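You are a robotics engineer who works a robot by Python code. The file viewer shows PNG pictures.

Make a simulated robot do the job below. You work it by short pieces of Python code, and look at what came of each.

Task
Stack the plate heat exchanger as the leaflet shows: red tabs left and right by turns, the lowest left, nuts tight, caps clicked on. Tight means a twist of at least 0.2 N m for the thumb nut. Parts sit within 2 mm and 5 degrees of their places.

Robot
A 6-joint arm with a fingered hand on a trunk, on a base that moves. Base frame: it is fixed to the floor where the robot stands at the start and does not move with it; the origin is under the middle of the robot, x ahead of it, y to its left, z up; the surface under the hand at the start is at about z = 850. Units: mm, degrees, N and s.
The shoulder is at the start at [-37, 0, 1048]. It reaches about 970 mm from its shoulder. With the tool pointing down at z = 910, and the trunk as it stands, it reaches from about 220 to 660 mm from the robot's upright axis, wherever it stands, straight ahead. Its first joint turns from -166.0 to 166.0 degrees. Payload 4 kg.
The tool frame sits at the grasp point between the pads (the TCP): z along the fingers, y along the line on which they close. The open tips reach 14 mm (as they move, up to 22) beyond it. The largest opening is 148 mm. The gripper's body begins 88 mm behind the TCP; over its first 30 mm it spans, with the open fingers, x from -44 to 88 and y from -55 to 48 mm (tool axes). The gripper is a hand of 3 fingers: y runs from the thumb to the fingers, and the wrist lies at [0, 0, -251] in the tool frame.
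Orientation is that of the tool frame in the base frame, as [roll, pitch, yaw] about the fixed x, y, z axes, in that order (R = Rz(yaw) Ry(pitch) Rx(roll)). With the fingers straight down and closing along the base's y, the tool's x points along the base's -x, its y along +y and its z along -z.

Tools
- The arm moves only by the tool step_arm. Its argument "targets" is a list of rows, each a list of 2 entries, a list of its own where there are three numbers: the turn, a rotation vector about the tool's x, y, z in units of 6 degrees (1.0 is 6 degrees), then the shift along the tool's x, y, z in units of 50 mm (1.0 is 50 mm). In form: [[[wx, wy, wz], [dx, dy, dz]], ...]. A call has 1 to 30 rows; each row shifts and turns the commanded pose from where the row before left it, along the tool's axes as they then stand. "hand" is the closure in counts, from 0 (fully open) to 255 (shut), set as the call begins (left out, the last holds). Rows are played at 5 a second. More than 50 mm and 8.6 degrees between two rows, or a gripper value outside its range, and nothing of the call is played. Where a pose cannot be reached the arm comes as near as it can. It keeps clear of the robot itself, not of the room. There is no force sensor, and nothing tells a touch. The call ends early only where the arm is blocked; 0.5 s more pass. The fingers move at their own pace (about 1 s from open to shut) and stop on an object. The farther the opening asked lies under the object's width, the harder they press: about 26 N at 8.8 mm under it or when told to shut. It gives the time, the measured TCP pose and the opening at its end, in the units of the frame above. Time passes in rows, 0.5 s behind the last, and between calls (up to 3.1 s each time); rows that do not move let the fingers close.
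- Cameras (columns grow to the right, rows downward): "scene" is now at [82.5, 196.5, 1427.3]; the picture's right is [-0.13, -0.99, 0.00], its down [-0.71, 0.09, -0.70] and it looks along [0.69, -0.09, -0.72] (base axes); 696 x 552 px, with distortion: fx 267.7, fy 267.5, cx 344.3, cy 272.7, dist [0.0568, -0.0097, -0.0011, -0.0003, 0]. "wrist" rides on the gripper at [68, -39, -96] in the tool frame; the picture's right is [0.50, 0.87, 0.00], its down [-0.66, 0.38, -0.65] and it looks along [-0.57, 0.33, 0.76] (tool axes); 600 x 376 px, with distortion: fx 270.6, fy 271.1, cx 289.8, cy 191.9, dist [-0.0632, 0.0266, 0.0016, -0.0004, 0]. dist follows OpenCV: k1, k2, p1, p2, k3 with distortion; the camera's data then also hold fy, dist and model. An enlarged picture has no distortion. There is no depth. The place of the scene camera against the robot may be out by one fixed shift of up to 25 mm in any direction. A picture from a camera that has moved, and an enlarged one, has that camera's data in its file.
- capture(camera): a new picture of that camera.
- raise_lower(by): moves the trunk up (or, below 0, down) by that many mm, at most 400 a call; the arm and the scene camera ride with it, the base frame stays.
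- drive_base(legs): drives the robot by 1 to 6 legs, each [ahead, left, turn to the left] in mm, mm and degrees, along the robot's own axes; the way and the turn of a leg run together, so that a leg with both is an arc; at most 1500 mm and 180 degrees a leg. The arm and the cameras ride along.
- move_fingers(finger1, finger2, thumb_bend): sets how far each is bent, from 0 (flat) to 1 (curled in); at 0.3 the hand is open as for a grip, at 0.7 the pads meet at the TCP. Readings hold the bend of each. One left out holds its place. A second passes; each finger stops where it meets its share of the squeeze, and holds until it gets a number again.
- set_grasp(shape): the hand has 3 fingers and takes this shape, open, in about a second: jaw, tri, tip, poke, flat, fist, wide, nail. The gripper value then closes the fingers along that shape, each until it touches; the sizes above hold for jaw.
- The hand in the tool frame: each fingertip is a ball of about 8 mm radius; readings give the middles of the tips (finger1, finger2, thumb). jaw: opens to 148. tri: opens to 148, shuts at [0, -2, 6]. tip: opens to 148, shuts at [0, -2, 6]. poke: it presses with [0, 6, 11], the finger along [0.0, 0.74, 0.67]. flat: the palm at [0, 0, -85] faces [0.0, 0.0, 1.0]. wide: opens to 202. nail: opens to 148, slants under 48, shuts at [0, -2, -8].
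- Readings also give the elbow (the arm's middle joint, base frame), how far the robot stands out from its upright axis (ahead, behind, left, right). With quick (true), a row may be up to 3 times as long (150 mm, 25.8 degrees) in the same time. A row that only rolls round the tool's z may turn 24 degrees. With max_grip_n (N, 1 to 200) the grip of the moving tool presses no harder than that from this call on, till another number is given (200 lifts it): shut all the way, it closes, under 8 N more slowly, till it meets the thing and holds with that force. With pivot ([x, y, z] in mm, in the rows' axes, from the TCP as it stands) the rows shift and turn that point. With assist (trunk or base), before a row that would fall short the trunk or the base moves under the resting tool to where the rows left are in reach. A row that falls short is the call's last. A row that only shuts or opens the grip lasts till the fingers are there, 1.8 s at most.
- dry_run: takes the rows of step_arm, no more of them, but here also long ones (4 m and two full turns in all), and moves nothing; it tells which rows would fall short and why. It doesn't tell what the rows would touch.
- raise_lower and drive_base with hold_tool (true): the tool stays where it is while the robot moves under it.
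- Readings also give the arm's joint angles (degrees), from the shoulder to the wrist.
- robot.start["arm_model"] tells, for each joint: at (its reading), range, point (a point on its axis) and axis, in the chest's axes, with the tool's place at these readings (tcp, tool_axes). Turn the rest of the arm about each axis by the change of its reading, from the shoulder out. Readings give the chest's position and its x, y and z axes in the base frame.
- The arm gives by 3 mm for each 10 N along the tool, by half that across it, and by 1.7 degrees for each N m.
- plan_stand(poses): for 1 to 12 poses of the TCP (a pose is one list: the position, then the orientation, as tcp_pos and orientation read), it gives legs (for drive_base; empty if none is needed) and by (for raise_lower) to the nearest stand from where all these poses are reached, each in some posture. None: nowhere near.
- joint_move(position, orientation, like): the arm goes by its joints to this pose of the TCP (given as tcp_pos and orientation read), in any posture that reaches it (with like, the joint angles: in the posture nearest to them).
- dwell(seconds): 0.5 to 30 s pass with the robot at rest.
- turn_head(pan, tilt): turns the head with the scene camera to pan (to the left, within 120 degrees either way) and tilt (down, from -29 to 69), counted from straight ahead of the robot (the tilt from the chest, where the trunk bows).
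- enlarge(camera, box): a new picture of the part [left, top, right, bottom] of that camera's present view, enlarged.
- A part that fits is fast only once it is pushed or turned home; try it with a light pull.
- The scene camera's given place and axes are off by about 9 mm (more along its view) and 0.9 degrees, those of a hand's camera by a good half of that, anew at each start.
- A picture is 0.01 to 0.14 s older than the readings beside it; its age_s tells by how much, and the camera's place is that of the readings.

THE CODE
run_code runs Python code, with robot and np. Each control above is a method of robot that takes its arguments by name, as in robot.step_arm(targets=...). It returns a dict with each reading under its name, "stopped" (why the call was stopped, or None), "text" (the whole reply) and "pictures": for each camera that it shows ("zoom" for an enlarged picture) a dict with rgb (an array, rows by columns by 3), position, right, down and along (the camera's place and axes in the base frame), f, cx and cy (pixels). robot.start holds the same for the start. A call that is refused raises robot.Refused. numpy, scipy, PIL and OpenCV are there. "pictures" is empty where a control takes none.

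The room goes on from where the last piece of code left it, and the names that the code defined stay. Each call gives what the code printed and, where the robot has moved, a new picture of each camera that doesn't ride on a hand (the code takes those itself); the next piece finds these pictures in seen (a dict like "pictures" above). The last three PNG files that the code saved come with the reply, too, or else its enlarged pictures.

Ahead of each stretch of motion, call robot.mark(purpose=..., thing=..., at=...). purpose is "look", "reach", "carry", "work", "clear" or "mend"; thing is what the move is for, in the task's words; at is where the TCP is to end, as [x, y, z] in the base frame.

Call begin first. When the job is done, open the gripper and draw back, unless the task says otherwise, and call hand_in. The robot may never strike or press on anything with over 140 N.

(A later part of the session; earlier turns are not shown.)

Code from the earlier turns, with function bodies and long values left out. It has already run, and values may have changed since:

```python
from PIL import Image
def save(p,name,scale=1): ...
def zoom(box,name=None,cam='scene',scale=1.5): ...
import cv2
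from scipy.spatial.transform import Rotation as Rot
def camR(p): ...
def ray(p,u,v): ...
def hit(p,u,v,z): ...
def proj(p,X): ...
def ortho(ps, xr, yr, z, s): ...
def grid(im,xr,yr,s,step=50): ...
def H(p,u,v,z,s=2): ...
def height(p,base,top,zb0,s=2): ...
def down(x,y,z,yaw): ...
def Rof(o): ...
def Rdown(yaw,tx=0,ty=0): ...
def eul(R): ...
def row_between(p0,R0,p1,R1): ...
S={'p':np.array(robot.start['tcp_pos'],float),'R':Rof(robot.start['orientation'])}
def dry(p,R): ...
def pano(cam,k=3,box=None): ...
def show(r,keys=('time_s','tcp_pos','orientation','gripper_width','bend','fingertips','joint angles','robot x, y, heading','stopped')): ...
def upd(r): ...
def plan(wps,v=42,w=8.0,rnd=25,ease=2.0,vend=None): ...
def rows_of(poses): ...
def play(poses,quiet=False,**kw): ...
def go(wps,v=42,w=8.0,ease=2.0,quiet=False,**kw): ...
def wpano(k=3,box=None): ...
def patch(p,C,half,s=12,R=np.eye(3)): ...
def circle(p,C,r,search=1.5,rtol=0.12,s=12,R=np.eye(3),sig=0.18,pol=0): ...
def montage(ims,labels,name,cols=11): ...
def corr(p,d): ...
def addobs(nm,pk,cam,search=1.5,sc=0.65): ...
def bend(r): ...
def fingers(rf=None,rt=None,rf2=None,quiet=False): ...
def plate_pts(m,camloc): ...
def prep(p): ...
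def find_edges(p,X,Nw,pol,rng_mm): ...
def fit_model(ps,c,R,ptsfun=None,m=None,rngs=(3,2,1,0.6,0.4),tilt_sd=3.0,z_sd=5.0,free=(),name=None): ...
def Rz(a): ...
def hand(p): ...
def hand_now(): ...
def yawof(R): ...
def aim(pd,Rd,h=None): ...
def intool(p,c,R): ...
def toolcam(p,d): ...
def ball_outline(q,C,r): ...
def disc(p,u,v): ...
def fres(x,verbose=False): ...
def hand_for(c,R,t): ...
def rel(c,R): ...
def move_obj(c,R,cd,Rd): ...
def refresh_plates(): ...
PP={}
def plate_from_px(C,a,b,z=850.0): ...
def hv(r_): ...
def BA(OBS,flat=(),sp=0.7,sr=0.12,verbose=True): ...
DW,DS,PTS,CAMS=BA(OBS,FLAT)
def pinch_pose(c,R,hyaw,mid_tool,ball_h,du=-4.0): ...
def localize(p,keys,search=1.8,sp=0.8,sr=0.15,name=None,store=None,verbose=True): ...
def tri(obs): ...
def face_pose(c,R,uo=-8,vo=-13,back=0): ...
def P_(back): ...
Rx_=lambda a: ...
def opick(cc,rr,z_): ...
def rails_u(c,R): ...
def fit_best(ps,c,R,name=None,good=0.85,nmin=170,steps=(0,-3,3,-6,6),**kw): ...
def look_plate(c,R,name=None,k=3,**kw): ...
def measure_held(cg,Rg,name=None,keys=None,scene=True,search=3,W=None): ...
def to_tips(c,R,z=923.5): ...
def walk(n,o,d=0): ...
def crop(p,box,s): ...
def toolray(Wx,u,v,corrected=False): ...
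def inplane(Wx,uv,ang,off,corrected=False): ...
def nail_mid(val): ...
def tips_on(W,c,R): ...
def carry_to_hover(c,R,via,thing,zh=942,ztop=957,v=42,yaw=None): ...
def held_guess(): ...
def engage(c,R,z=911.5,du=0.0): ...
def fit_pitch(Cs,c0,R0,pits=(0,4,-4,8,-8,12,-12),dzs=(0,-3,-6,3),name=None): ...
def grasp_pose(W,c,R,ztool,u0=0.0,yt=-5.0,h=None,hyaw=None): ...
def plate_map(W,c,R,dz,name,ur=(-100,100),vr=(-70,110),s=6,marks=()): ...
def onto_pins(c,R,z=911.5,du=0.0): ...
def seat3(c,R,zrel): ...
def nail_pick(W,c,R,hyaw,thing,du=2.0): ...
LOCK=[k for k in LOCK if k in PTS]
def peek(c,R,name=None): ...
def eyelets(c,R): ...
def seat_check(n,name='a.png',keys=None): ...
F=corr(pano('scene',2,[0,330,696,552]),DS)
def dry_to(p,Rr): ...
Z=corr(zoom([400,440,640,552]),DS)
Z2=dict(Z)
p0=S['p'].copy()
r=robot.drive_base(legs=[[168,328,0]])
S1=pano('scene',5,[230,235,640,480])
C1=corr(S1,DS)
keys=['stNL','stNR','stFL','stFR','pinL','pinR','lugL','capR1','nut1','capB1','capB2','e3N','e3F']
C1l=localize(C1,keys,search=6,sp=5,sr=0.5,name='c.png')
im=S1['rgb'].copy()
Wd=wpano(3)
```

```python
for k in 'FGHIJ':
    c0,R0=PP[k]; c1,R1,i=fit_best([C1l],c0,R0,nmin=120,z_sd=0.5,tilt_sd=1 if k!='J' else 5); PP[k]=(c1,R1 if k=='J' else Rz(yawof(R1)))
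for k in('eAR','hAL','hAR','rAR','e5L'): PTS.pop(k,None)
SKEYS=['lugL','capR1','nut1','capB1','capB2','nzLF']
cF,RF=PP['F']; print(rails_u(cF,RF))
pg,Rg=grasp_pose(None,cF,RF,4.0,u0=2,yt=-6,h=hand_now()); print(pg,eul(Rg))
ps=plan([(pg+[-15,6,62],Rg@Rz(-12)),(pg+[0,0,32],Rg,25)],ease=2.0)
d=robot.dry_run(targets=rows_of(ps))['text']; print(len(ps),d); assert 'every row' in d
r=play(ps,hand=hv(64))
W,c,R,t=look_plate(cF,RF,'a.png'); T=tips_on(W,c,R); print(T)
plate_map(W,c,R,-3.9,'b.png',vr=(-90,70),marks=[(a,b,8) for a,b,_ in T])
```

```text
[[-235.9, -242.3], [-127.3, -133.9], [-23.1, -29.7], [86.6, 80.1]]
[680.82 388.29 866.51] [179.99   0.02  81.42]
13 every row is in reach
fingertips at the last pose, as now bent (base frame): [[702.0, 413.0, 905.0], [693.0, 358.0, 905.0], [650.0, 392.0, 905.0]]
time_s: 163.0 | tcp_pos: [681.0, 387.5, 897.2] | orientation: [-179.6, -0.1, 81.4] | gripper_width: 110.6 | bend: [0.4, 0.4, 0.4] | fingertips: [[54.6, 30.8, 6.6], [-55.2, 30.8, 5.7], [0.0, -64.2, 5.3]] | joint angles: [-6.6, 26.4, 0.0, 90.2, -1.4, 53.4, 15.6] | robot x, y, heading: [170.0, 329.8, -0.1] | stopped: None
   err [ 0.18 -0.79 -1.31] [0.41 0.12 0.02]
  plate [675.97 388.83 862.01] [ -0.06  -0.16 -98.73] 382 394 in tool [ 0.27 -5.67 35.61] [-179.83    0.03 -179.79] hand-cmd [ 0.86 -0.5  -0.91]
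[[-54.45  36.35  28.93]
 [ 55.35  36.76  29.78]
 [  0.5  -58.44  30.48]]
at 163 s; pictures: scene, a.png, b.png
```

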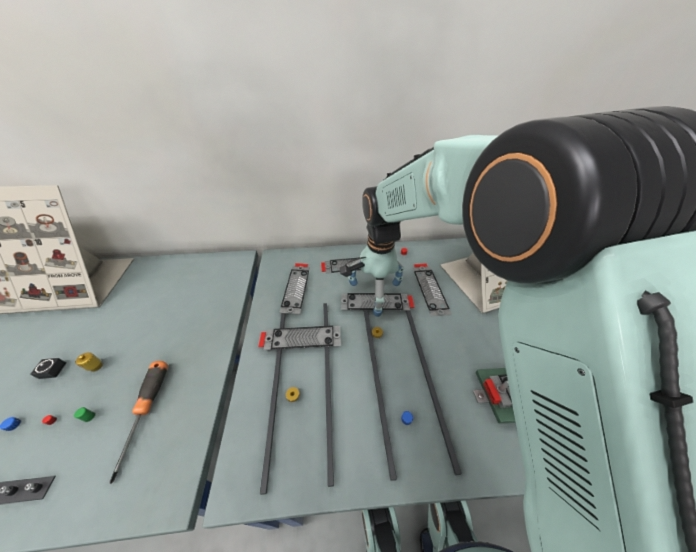

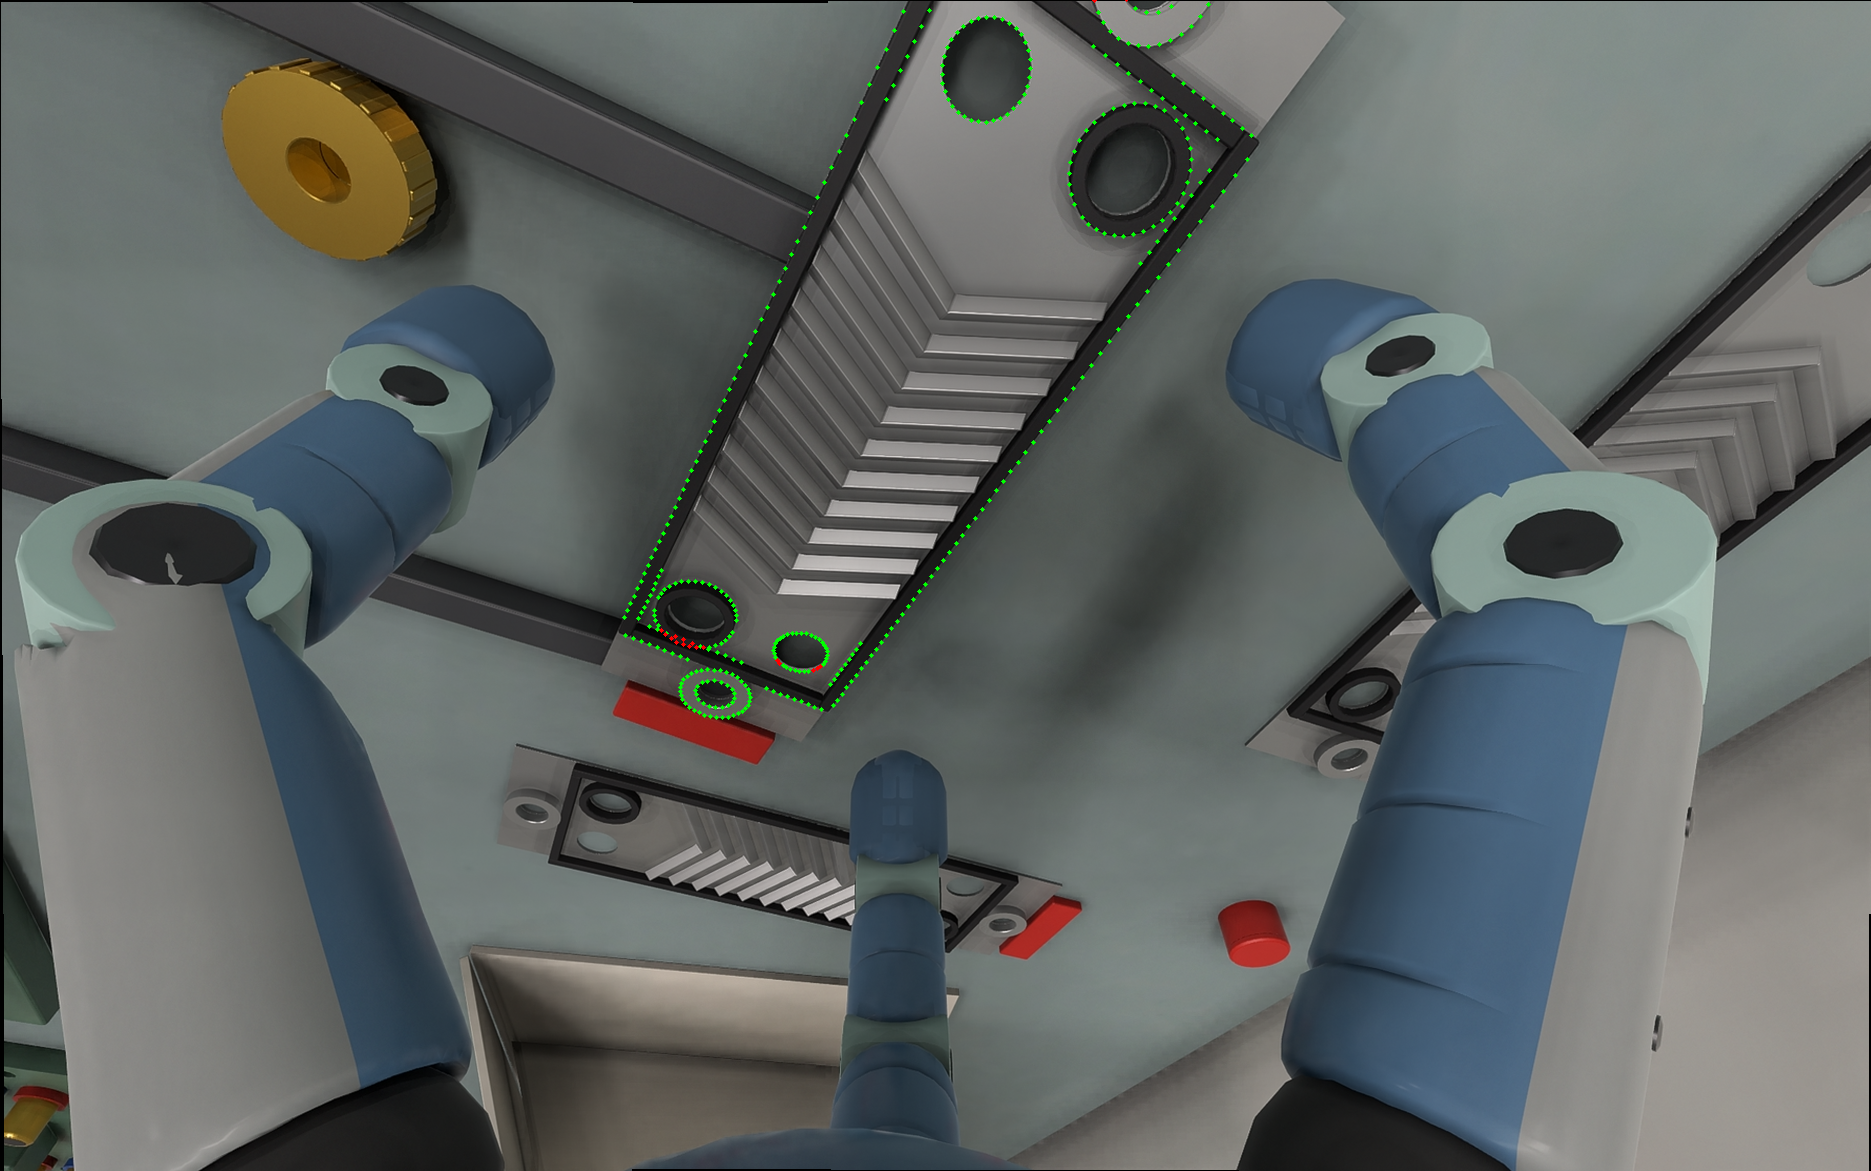

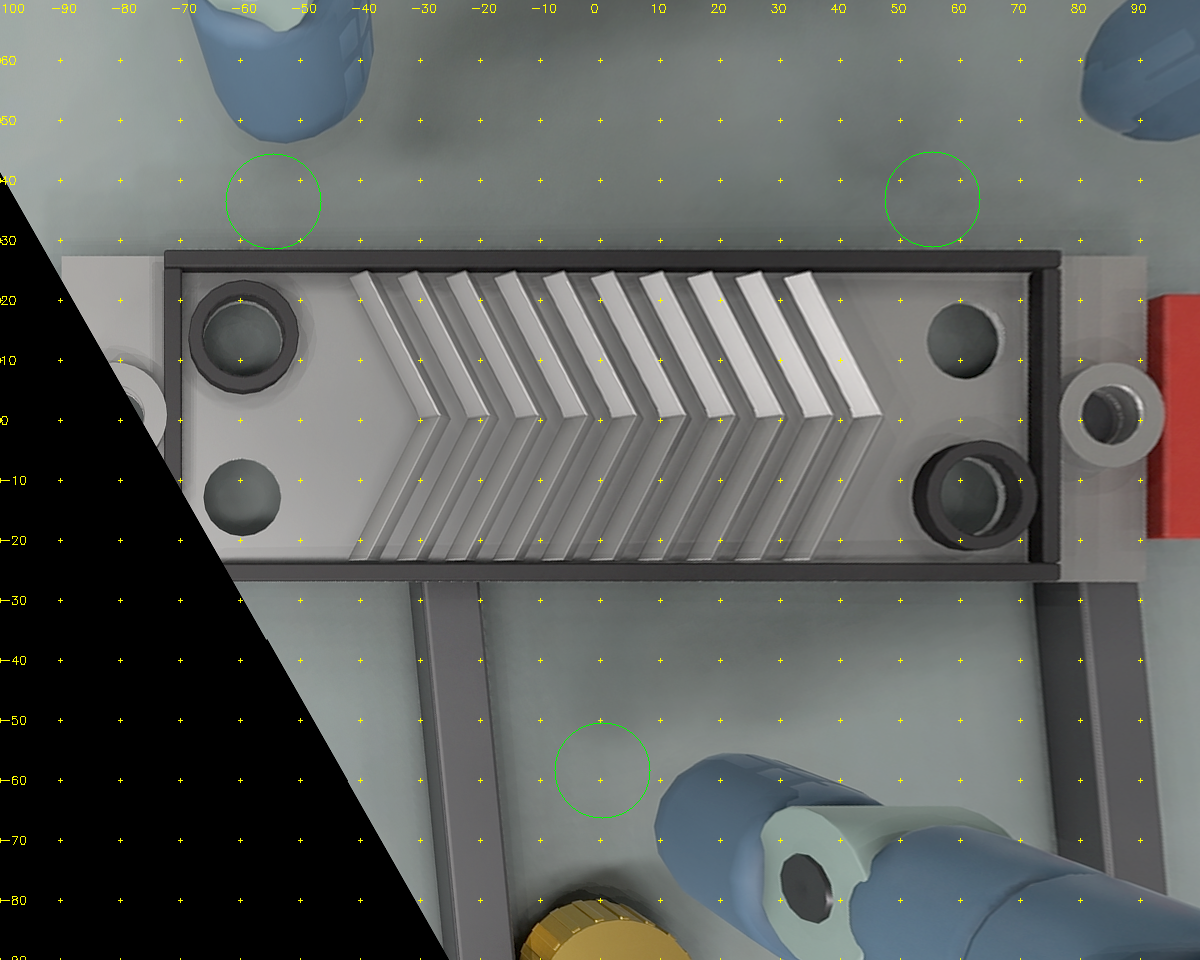

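```python
pg,Rg=grasp_pose(W,c,R,4.0,u0=2,yt=-6.0); p0=S['p'].copy(); print(pg-p0)
r=go([(pg+[0,0,12],Rg,16),(pg,Rg,8)],ease=1.3,max_grip_n=10)
W,c,R,t=look_plate(c,R); print(tips_on(W,c,R))
assert abs(t[0][2]-4)<1.5
fingers(56,33)
W,c,R,t=look_plate(c,R,'a.png'); print(tips_on(W,c,R)); S['t']=t
```

```text
[ -0.34  -1.3  -31.58]
time_s: 164.3 | tcp_pos: [682.4, 386.5, 865.2] | orientation: [179.8, 0.0, 81.1] | gripper_width: 110.6 | bend: [0.4, 0.4, 0.4] | fingertips: [[54.6, 30.8, 6.6], [-55.2, 30.8, 5.7], [0.0, -64.2, 5.3]] | joint angles: [-6.5, 28.8, 0.0, 91.8, -1.7, 48.9, 16.2] | robot x, y, heading: [170.1, 329.8, -0.1] | stopped: None
   err [ 1.92 -0.49 -1.73] [ 0.03 -0.11  0.12]
  plate [675.99 387.98 862.74] [ -0.13  -0.07 -98.77] 365 389 in tool [ 0.98 -6.52  4.03] [179.68   0.02 179.82] hand-cmd [ 1.78 -0.98 -0.14]
[[-53.51  37.5   -2.34]
 [ 56.29  37.15  -1.48]
 [  0.8  -57.67  -1.6 ]]
time_s: 165.6 | tcp_pos: [682.2, 386.6, 865.4] | orientation: [179.8, 0.0, 81.1] | gripper_width: 67.6 | bend: [0.43, 0.43, 0.56] | fingertips: [[49.2, 30.1, 5.9], [-49.1, 29.8, 7.2], [0.2, -36.3, 6.5]] | joint angles: [-6.5, 28.8, 0.0, 91.9, -1.7, 48.9, 16.2] | robot x, y, heading: [170.1, 329.8, -0.1] | stopped: None
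   radii [57.68 57.44 36.3 ]
  plate [678.54 387.59 862.94] [ -0.16  -0.13 -99.08] 351 381 in tool [ 0.89 -3.87  4.05] [ 179.63    0.08 -179.86] hand-cmd [ 1.72 -0.88  0.07]
[[-48.39  33.87  -1.56]
 [ 49.91  33.81  -3.01]
 [  0.77 -32.41  -2.67]]
at 166 s; pictures: scene, a.png
```

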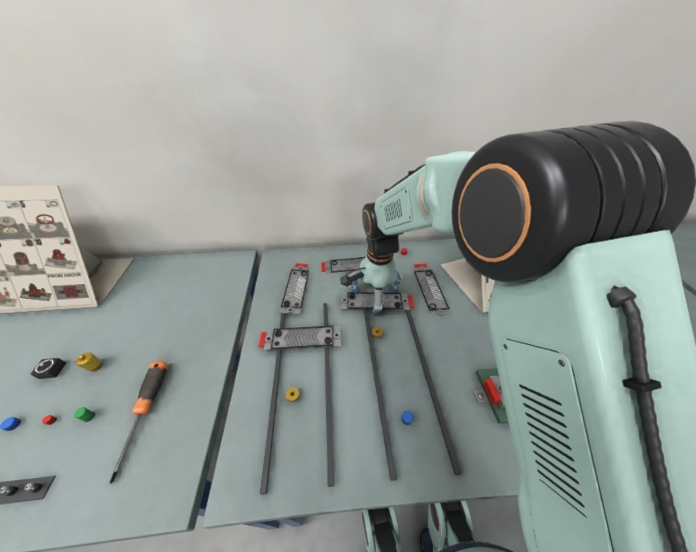

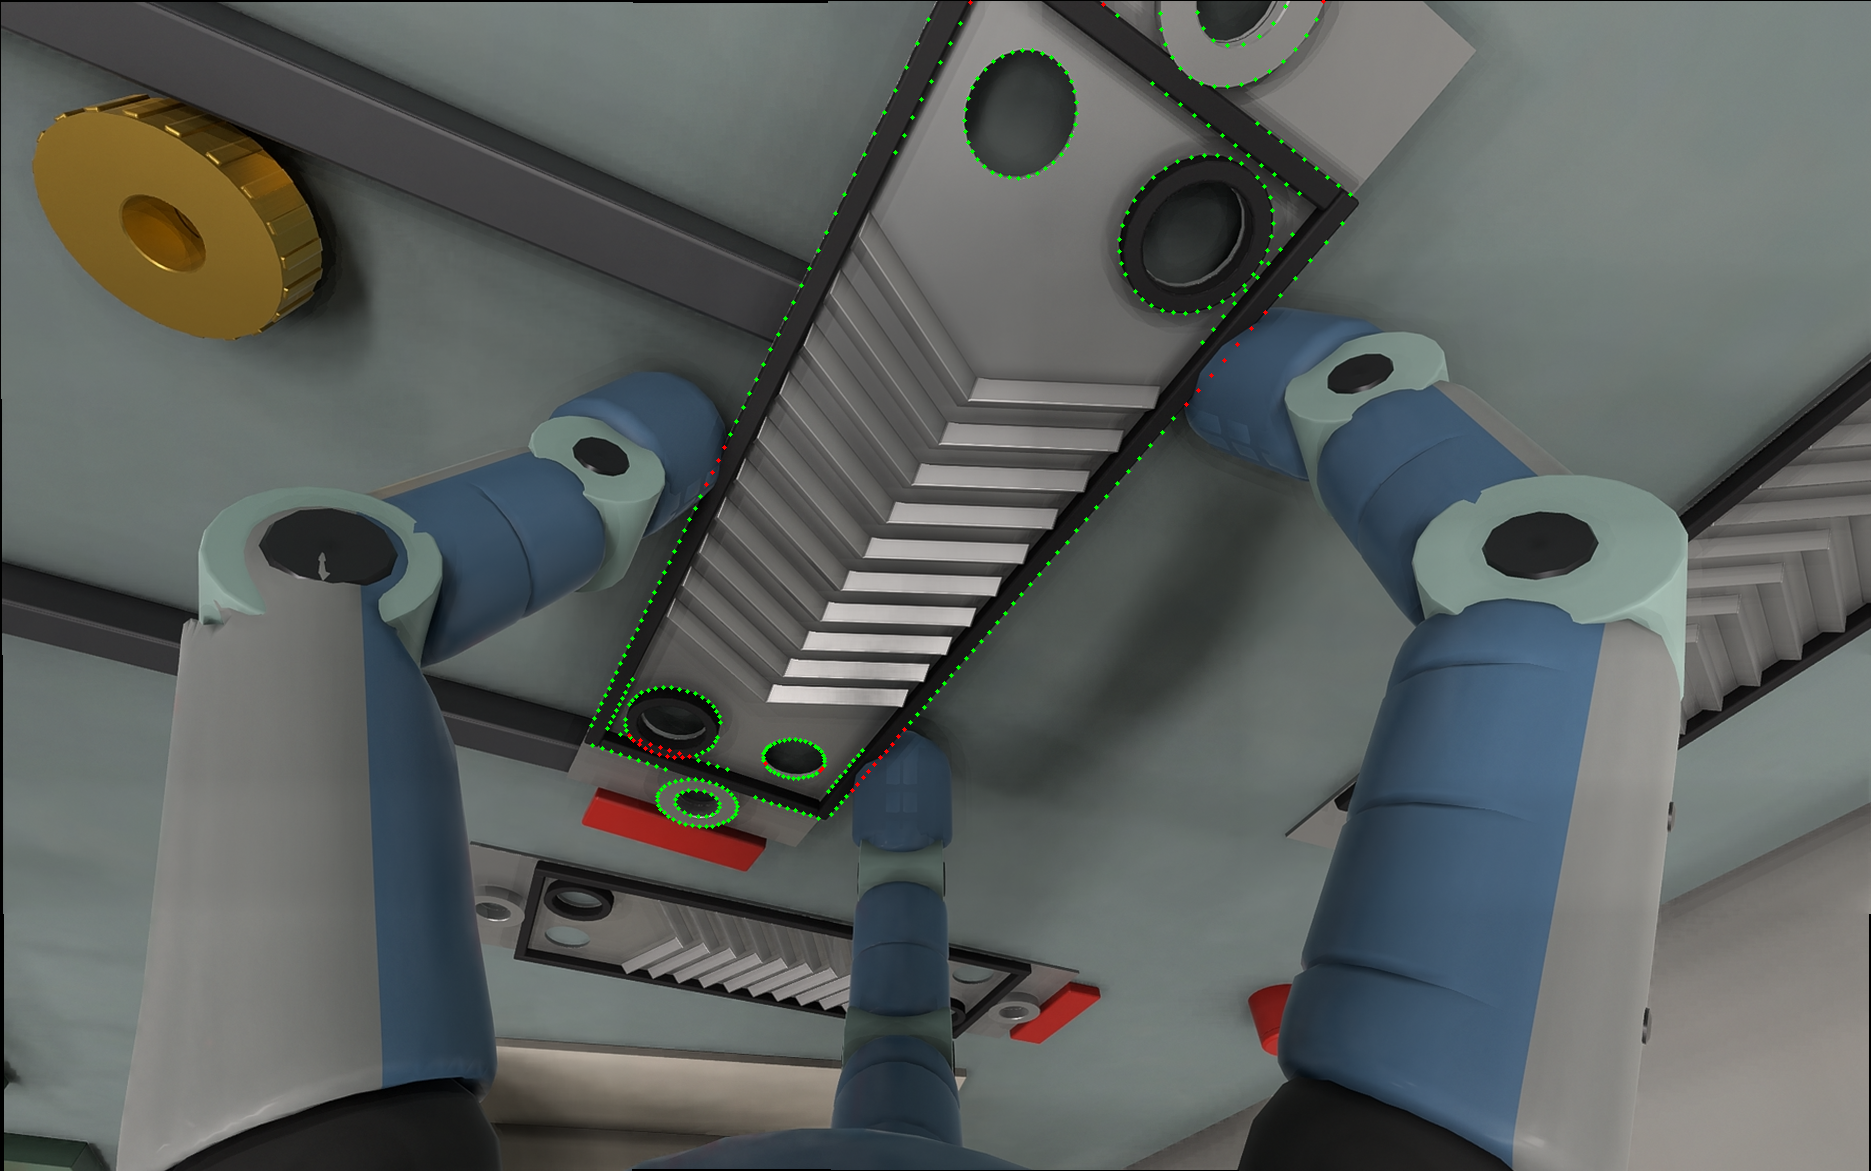

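```python
r=carry_to_hover(c,R,[],'sixth plate',v=42)
c,R=measure_held(*held_guess(),name='a.png',keys=LOCK); print(S['ok'])
```

```text
time_s: 169.5 | tcp_pos: [410.6, 114.9, 943.8] | orientation: [179.8, -0.3, 87.1] | gripper_width: 65.7 | bend: [0.44, 0.44, 0.56] | fingertips: [[48.5, 29.9, 5.4], [-49.1, 29.8, 7.2], [0.2, -34.4, 5.4]] | joint angles: [41.1, -1.3, 0.0, 128.8, 10.1, 45.1, -45.1] | robot x, y, heading: [170.1, 329.8, -0.1] | stopped: None
   err [ 1.07 -1.12 -2.2 ] [ 0.19  0.06 -0.06]
  loc [ 0.13  0.34 -0.97  0.14  0.05  0.08] {'stNL': 0.3, 'stFL': 0.4, 'stFR': 0.3, 'capR1': 0.3, 'nzLF': 0.2, 'nzLN': 0.4, 'nzRF': 4.6, 'nzRN': 4.8, 'capB1': 0.2}
  wrist: along 0.18 across -1.00 over pins 23.45 angles [  -0.45    0.36 -179.66] 350 362 in tool [ 0.66 -2.27  3.97] [179.24   0.06 179.95]
  scene: along 0.78 across -1.10 over pins 23.45 angles [  -0.45    0.31 -179.66] 282 299
True
at 169 s; pictures: scene, a.png
```

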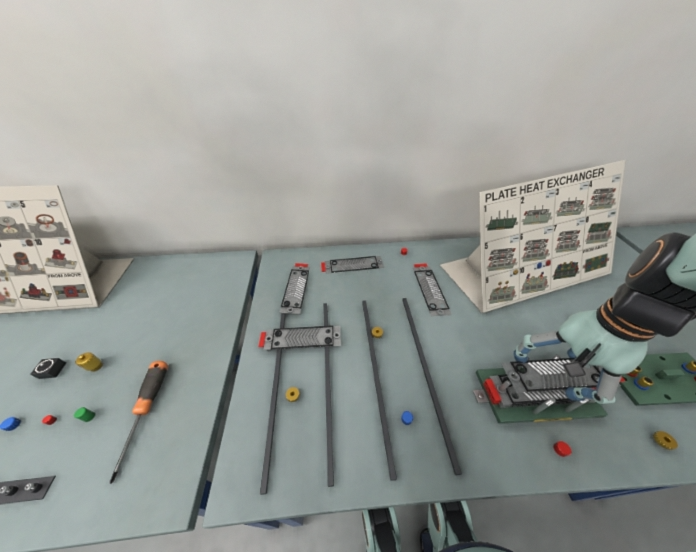

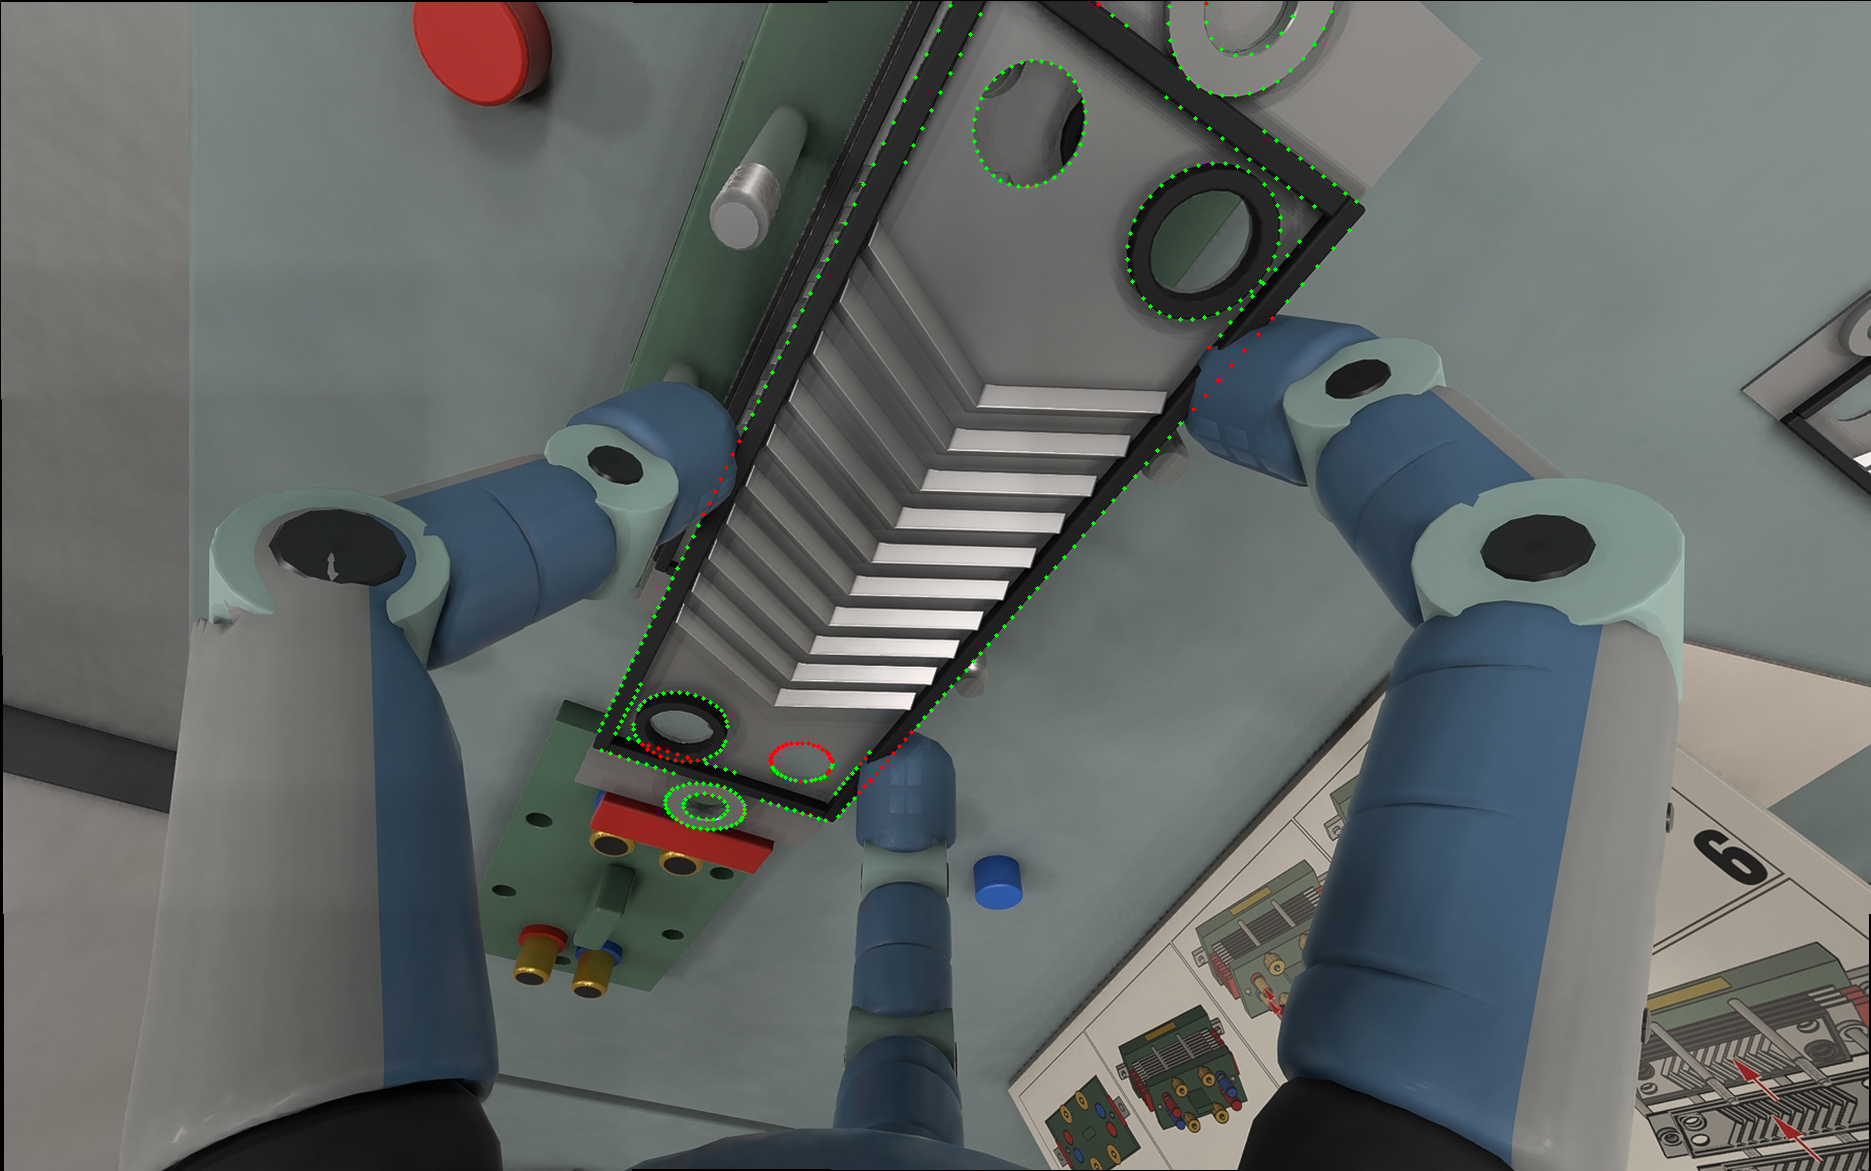

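```python
def seat3(c,R,zrel):
    onto_pins(c,R); c2,R2,t2,i=peek(c,R,'a.png')
    ok=i['inl']>250 and abs(t2[0][2]-S['t'][0][2])<1.0 and np.linalg.norm(t2[0]-S['t'][0])<2.0 and np.degrees(Rot.from_matrix(S['t'][1].T@t2[1]).magnitude())<1.2
    print('engaged',ok)
    if ok:
        go([(S['p']+[0,0,zrel-911.5],S['R'],12)],ease=1.5); c2,R2,t2,i=peek(c,R,'a.png')
    return ok,t2
ok,t2=seat3(c,R,889.5)
if ok:
    robot.mark(purpose='clear',thing='sixth plate',at=[410,115,960])
    rf=2*(t2[0][1]+26.8+8+3); fingers(rf,34.8-t2[0][1]+5)
    print(seat_check(6,'a.png'))
```

```text
time_s: 171.0 | tcp_pos: [409.7, 114.8, 917.5] | orientation: [179.3, 0.1, 86.7] | gripper_width: 65.7 | bend: [0.44, 0.44, 0.56] | fingertips: [[48.5, 29.9, 5.4], [-48.6, 30.6, 5.8], [0.2, -34.4, 5.4]] | joint angles: [40.5, 1.5, 0.0, 131.3, 11.2, 39.2, -45.5] | robot x, y, heading: [170.1, 329.8, -0.1] | stopped: None
   err [ 1.22 -1.13  0.68] [0.15 0.02 0.01]
  peek: along 0.54 across 0.50 over pins -3.94 angles [   0.11   -0.28 -179.99] top z 913.3 350 in tool [ 0.66 -2.29  4.03] [179.28   0.12 179.98]
engaged True
time_s: 172.1 | tcp_pos: [409.9, 115.9, 895.0] | orientation: [179.3, 0.1, 86.7] | gripper_width: 65.7 | bend: [0.44, 0.44, 0.56] | fingertips: [[48.5, 29.9, 5.4], [-48.6, 30.6, 5.8], [0.2, -34.4, 5.4]] | joint angles: [40.0, 4.3, 0.0, 132.5, 12.1, 35.3, -46.3] | robot x, y, heading: [170.1, 329.8, -0.1] | stopped: None
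   err [ 1.42 -0.03  0.18] [0.15 0.02 0.01]
  peek: along -0.09 across 0.51 over pins -27.20 angles [   0.04   -0.07 -179.96] top z 890.0 346 in tool [ 0.66 -2.29  3.99] [179.25   0.05 179.95]
time_s: 173.4 | tcp_pos: [410.0, 115.8, 895.5] | orientation: [179.3, 0.1, 86.7] | gripper_width: 83.6 | bend: [0.37, 0.37, 0.51] | fingertips: [[59.8, 35.2, 6.1], [-60.7, 34.9, 6.2], [0.2, -43.3, 5.8]] | joint angles: [40.0, 4.2, 0.0, 132.5, 12.1, 35.3, -46.3] | robot x, y, heading: [170.1, 329.8, -0.1] | stopped: None
   radii [69.39 70.02 43.3 ]
  loc [ 0.96  0.6  -0.02  0.01 -0.07  0.01] {'stNL': 0.2, 'stFL': 0.3, 'stFR': 0.3, 'capR1': 0.2, 'nzLF': 0.4, 'nzLN': 0.3, 'nzRF': 5.3, 'nzRN': 5.4, 'capB1': 0.2}
  seat 6 along -0.00 across 0.54 over pins -29.76 angles [0.05 0.01 0.01] top 887.5 want 887.4 376 384
True
at 173 s; pictures: scene, a.png
```

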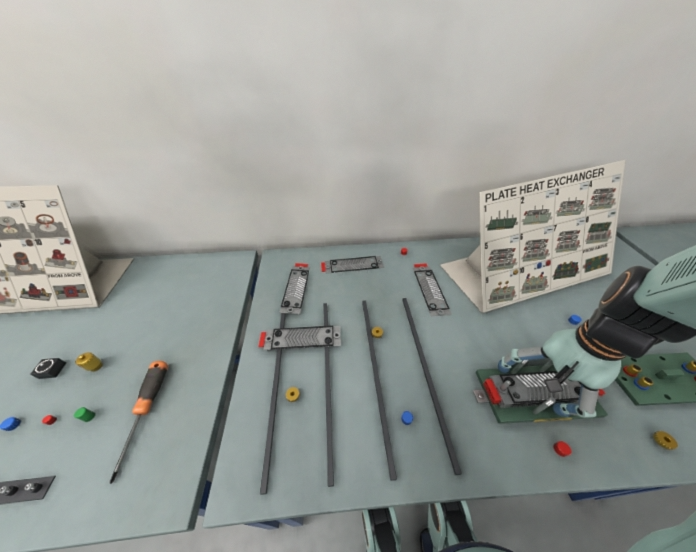

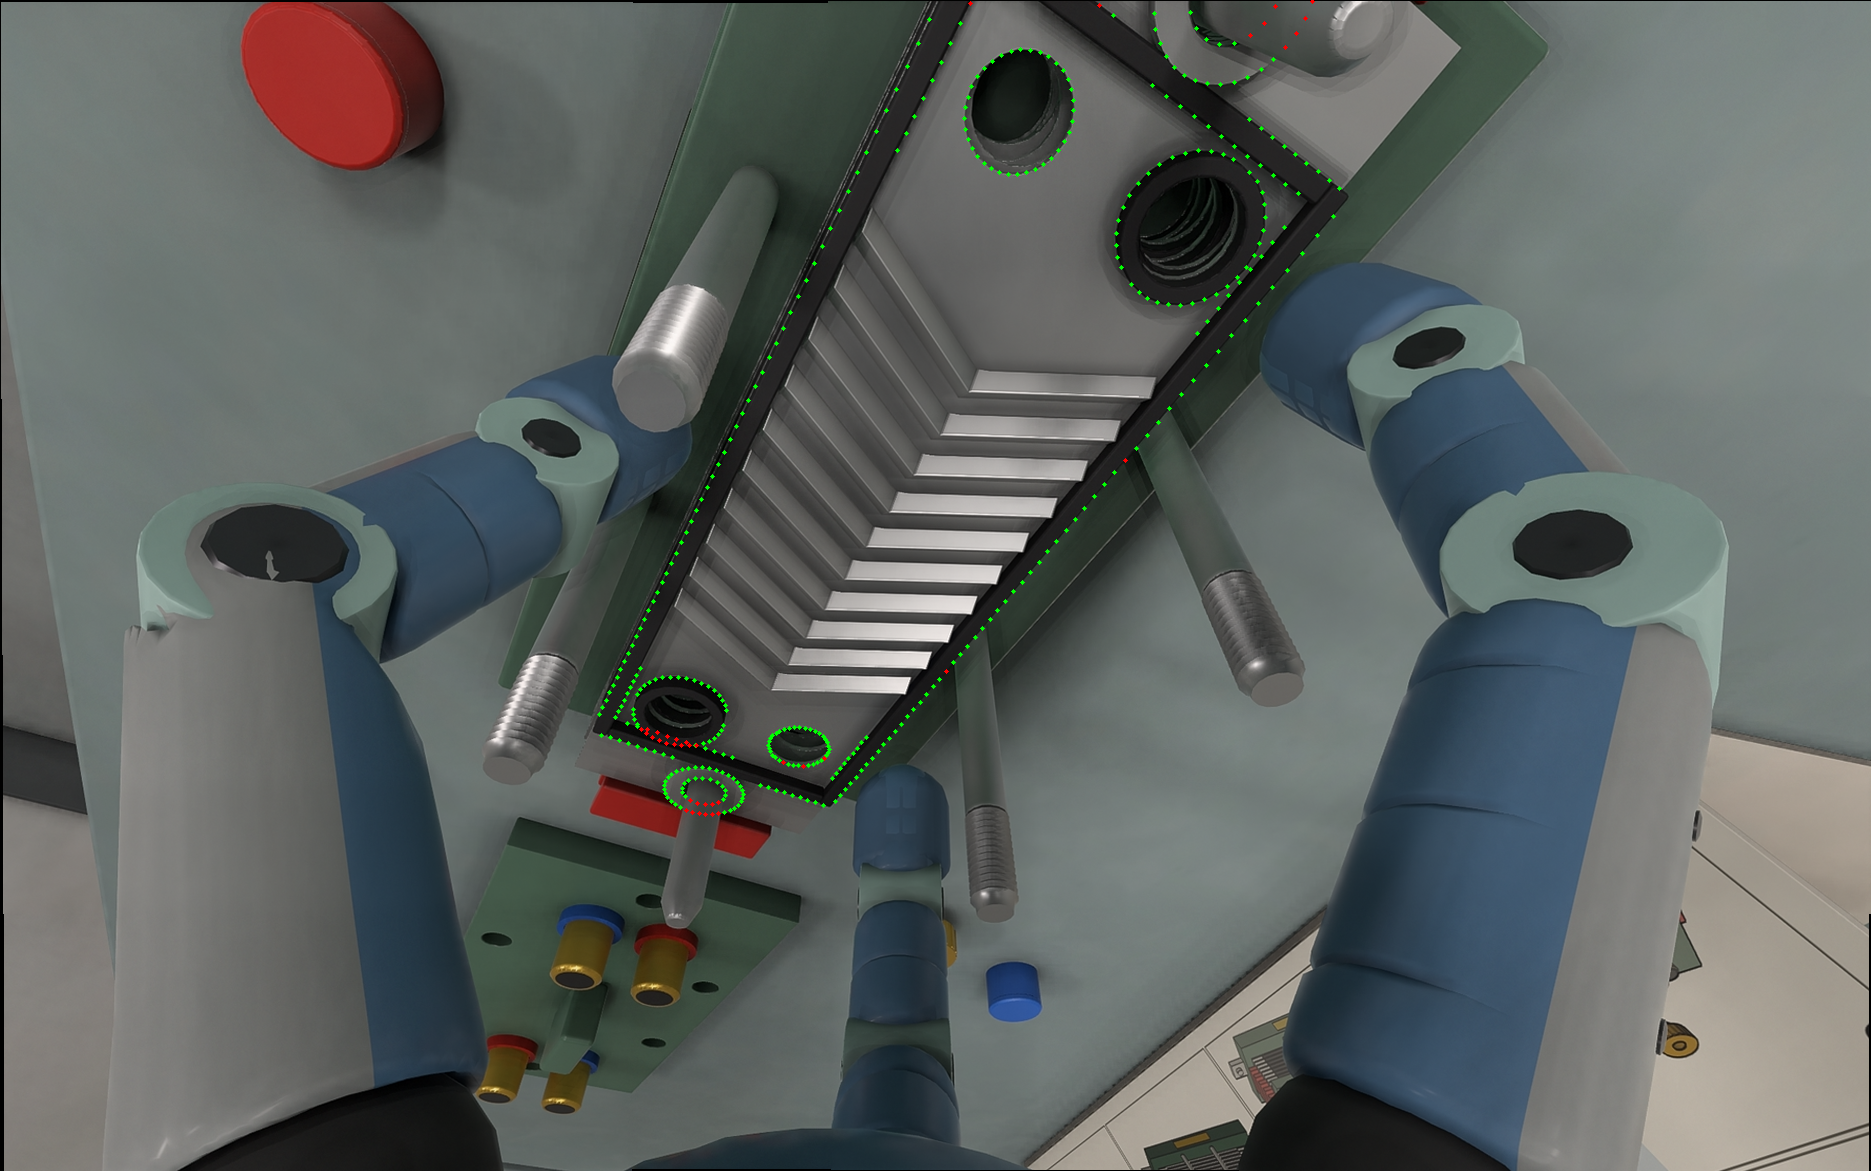

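```python
def plate_map(W,c,R,dz,name,ur=(-100,100),vr=(-70,110),s=6,marks=(),C=None):
    C=C or corr(W,DW); us=np.arange(ur[0],ur[1],1/s); vs=np.arange(vr[1],vr[0],-1/s)
    U,V=np.meshgrid(us,vs); X=c+U[...,None]*R[:,0]+V[...,None]*R[:,1]+np.array([0,0,dz])
    uv=proj(C,X).astype(np.float32); im=cv2.remap(C['rgb'],uv[...,0],uv[...,1],cv2.INTER_CUBIC)
    im=np.clip(255*(im/255.)**0.7,0,255).astype(np.uint8)
    for u in range(int(ur[0]),int(ur[1]),10):
        x=int((u-ur[0])*s); cv2.putText(im,str(u),(x-10,12),0,0.4,(255,255,0),1)
        for v in range(int(vr[0]),int(vr[1]),10): cv2.drawMarker(im,(x,int((vr[1]-v)*s)),(255,255,0),cv2.MARKER_CROSS,4,1)
    for v in range(int(vr[0]),int(vr[1]),10): cv2.putText(im,str(v),(0,int((vr[1]-v)*s)+4),0,0.4,(255,255,0),1)
    for u,v,rr in marks: cv2.circle(im,(int((u-ur[0])*s),int((vr[1]-v)*s)),int(rr*s),(0,255,0),1)
    Image.fromarray(im).save(name)
S2=pano('scene',6,[245,240,470,430]); C2=localize(corr(S2,DS),['capB2','e3N','e3F','e6L'],search=3,sp=1,sr=0.1)
for k in 'GHIJ':
    c0,R0=PP[k]; c1,R1,i=fit_best([C2],c0,R0,nmin=120,z_sd=0.5,tilt_sd=1 if k!='J' else 5); print(k,c1,eul(R1),i['inl'],i['n']); PP[k]=(c1,R1 if k=='J' else Rz(yawof(R1)))
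cG,RG=PP['G']
plate_map(None,cG,RG,-3.9,'a.png',vr=(-100,70),C=C2,marks=[(-70.6,-37,8),(64.6,-37,8)])
save(S2,'b.png')
```

```text
loc [ 0.28  0.16  0.01 -0.02  0.02 -0.  ] {'capB2': 0.1, 'e3N': 0.1, 'e3F': 0.0, 'e6L': 0.1}
G [593.77 581.27 862.42] [ 0.19 -0.3  85.35] 444 457
H [703.98 222.21 853.43] [-0.41 -0.04 -2.57] 416 438
I [834.98 418.98 853.79] [ 0.06 -0.07 89.35] 405 416
J [758.75 597.56 858.34] [  3.89   2.22 -10.39] 433 456
at 173 s; pictures: a.png, b.png
```

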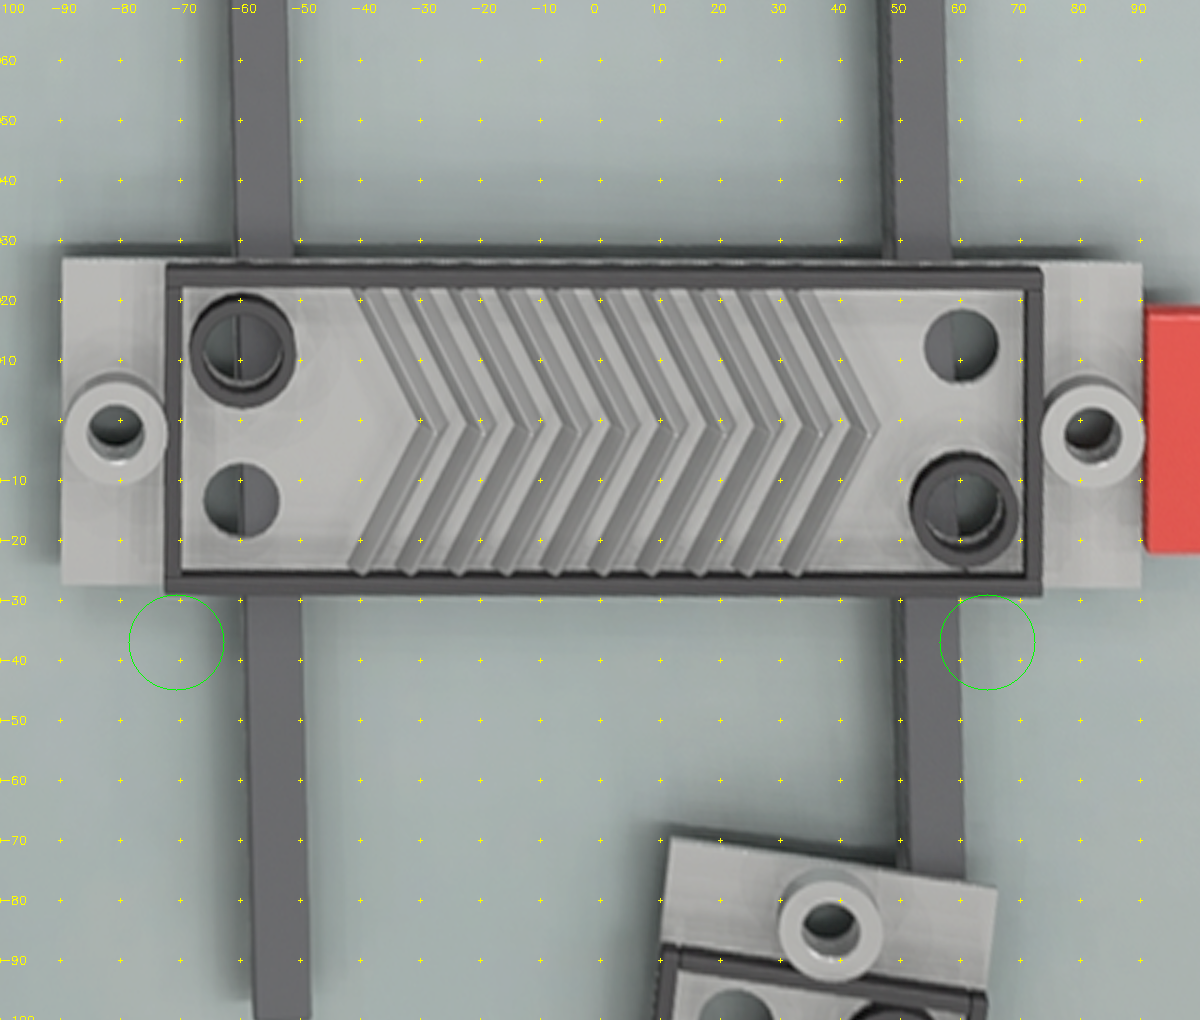

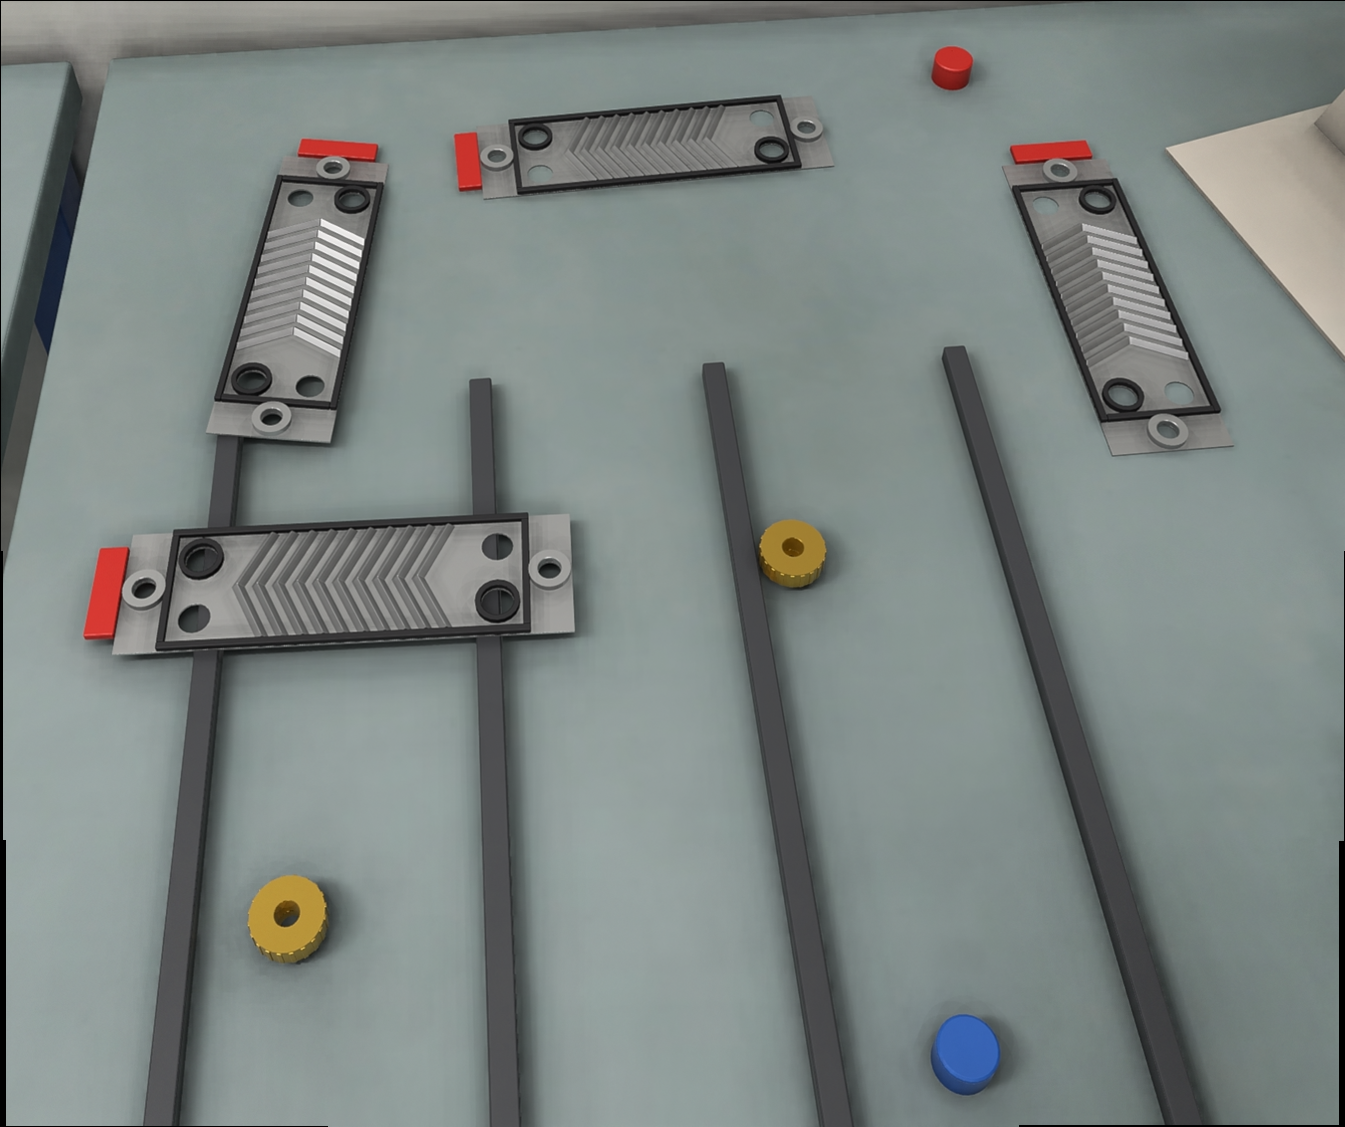

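```python
pg,Rg=grasp_pose(None,cG,RG,4.0,u0=0.6,yt=2.5,h=hand_now()); print(pg,eul(Rg))
robot.mark(purpose='reach',thing='seventh plate',at=[float(v) for v in pg.round()])
p0=S['p'].copy()
ps=plan([(np.r_[p0[:2],966],S['R'],30),(pg+[-15,-35,85],Rg),(pg+[0,0,32],Rg,28)],ease=1.6,v=46)
d=robot.dry_run(targets=rows_of(ps))['text']; print(len(ps),d); assert 'every row' in d
print(np.array([p for p,_ in ps[:6]]))
r=play(ps,hand=hv(80),max_grip_n=200)
W,c,R,t=look_plate(cG,RG,'a.png'); T=tips_on(W,c,R); print(T)
plate_map(W,c,R,-3.9,'b.png',vr=(-70,90),marks=[(a,b,8) for a,b,_ in T])
```

```text
[590.23 582.97 866.72] [179.99   0.09  85.32]
17 every row is in reach
fingertips at the last pose, as now bent (base frame): [[630.0, 639.0, 892.0], [621.0, 520.0, 892.0], [548.0, 586.0, 892.0]]
[[408.48 115.93 903.95]
 [408.48 115.93 928.91]
 [409.98 119.8  955.3 ]
 [419.93 145.58 964.9 ]
 [436.   187.22 963.64]
 [451.72 227.96 962.3 ]]
time_s: 177.3 | tcp_pos: [590.6, 581.9, 898.9] | orientation: [180.0, 0.3, 85.6] | gripper_width: 144.1 | bend: [0.31, 0.31, 0.31] | fingertips: [[69.0, 39.5, 5.4], [-70.4, 39.2, 6.0], [0.5, -80.2, 6.2]] | joint angles: [-30.6, 23.8, 0.0, 97.4, -7.2, 50.3, 39.0] | robot x, y, heading: [170.0, 329.8, -0.1] | stopped: None
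   err [ 0.37 -1.07  0.18] [ 0.01 -0.21 -0.28]
  plate [594.59 581.44 862.3 ] [ 0.11  0.07 85.17] 399 409 in tool [ 0.54  3.89 35.74] [-179.85    0.28    0.46] hand-cmd [ 0.44 -1.55 -0.68]
[[ 68.89 -34.99  30.1 ]
 [-70.51 -35.8   30.18]
 [ -0.57  84.16  29.33]]
at 177 s; pictures: scene, a.png, b.png
```

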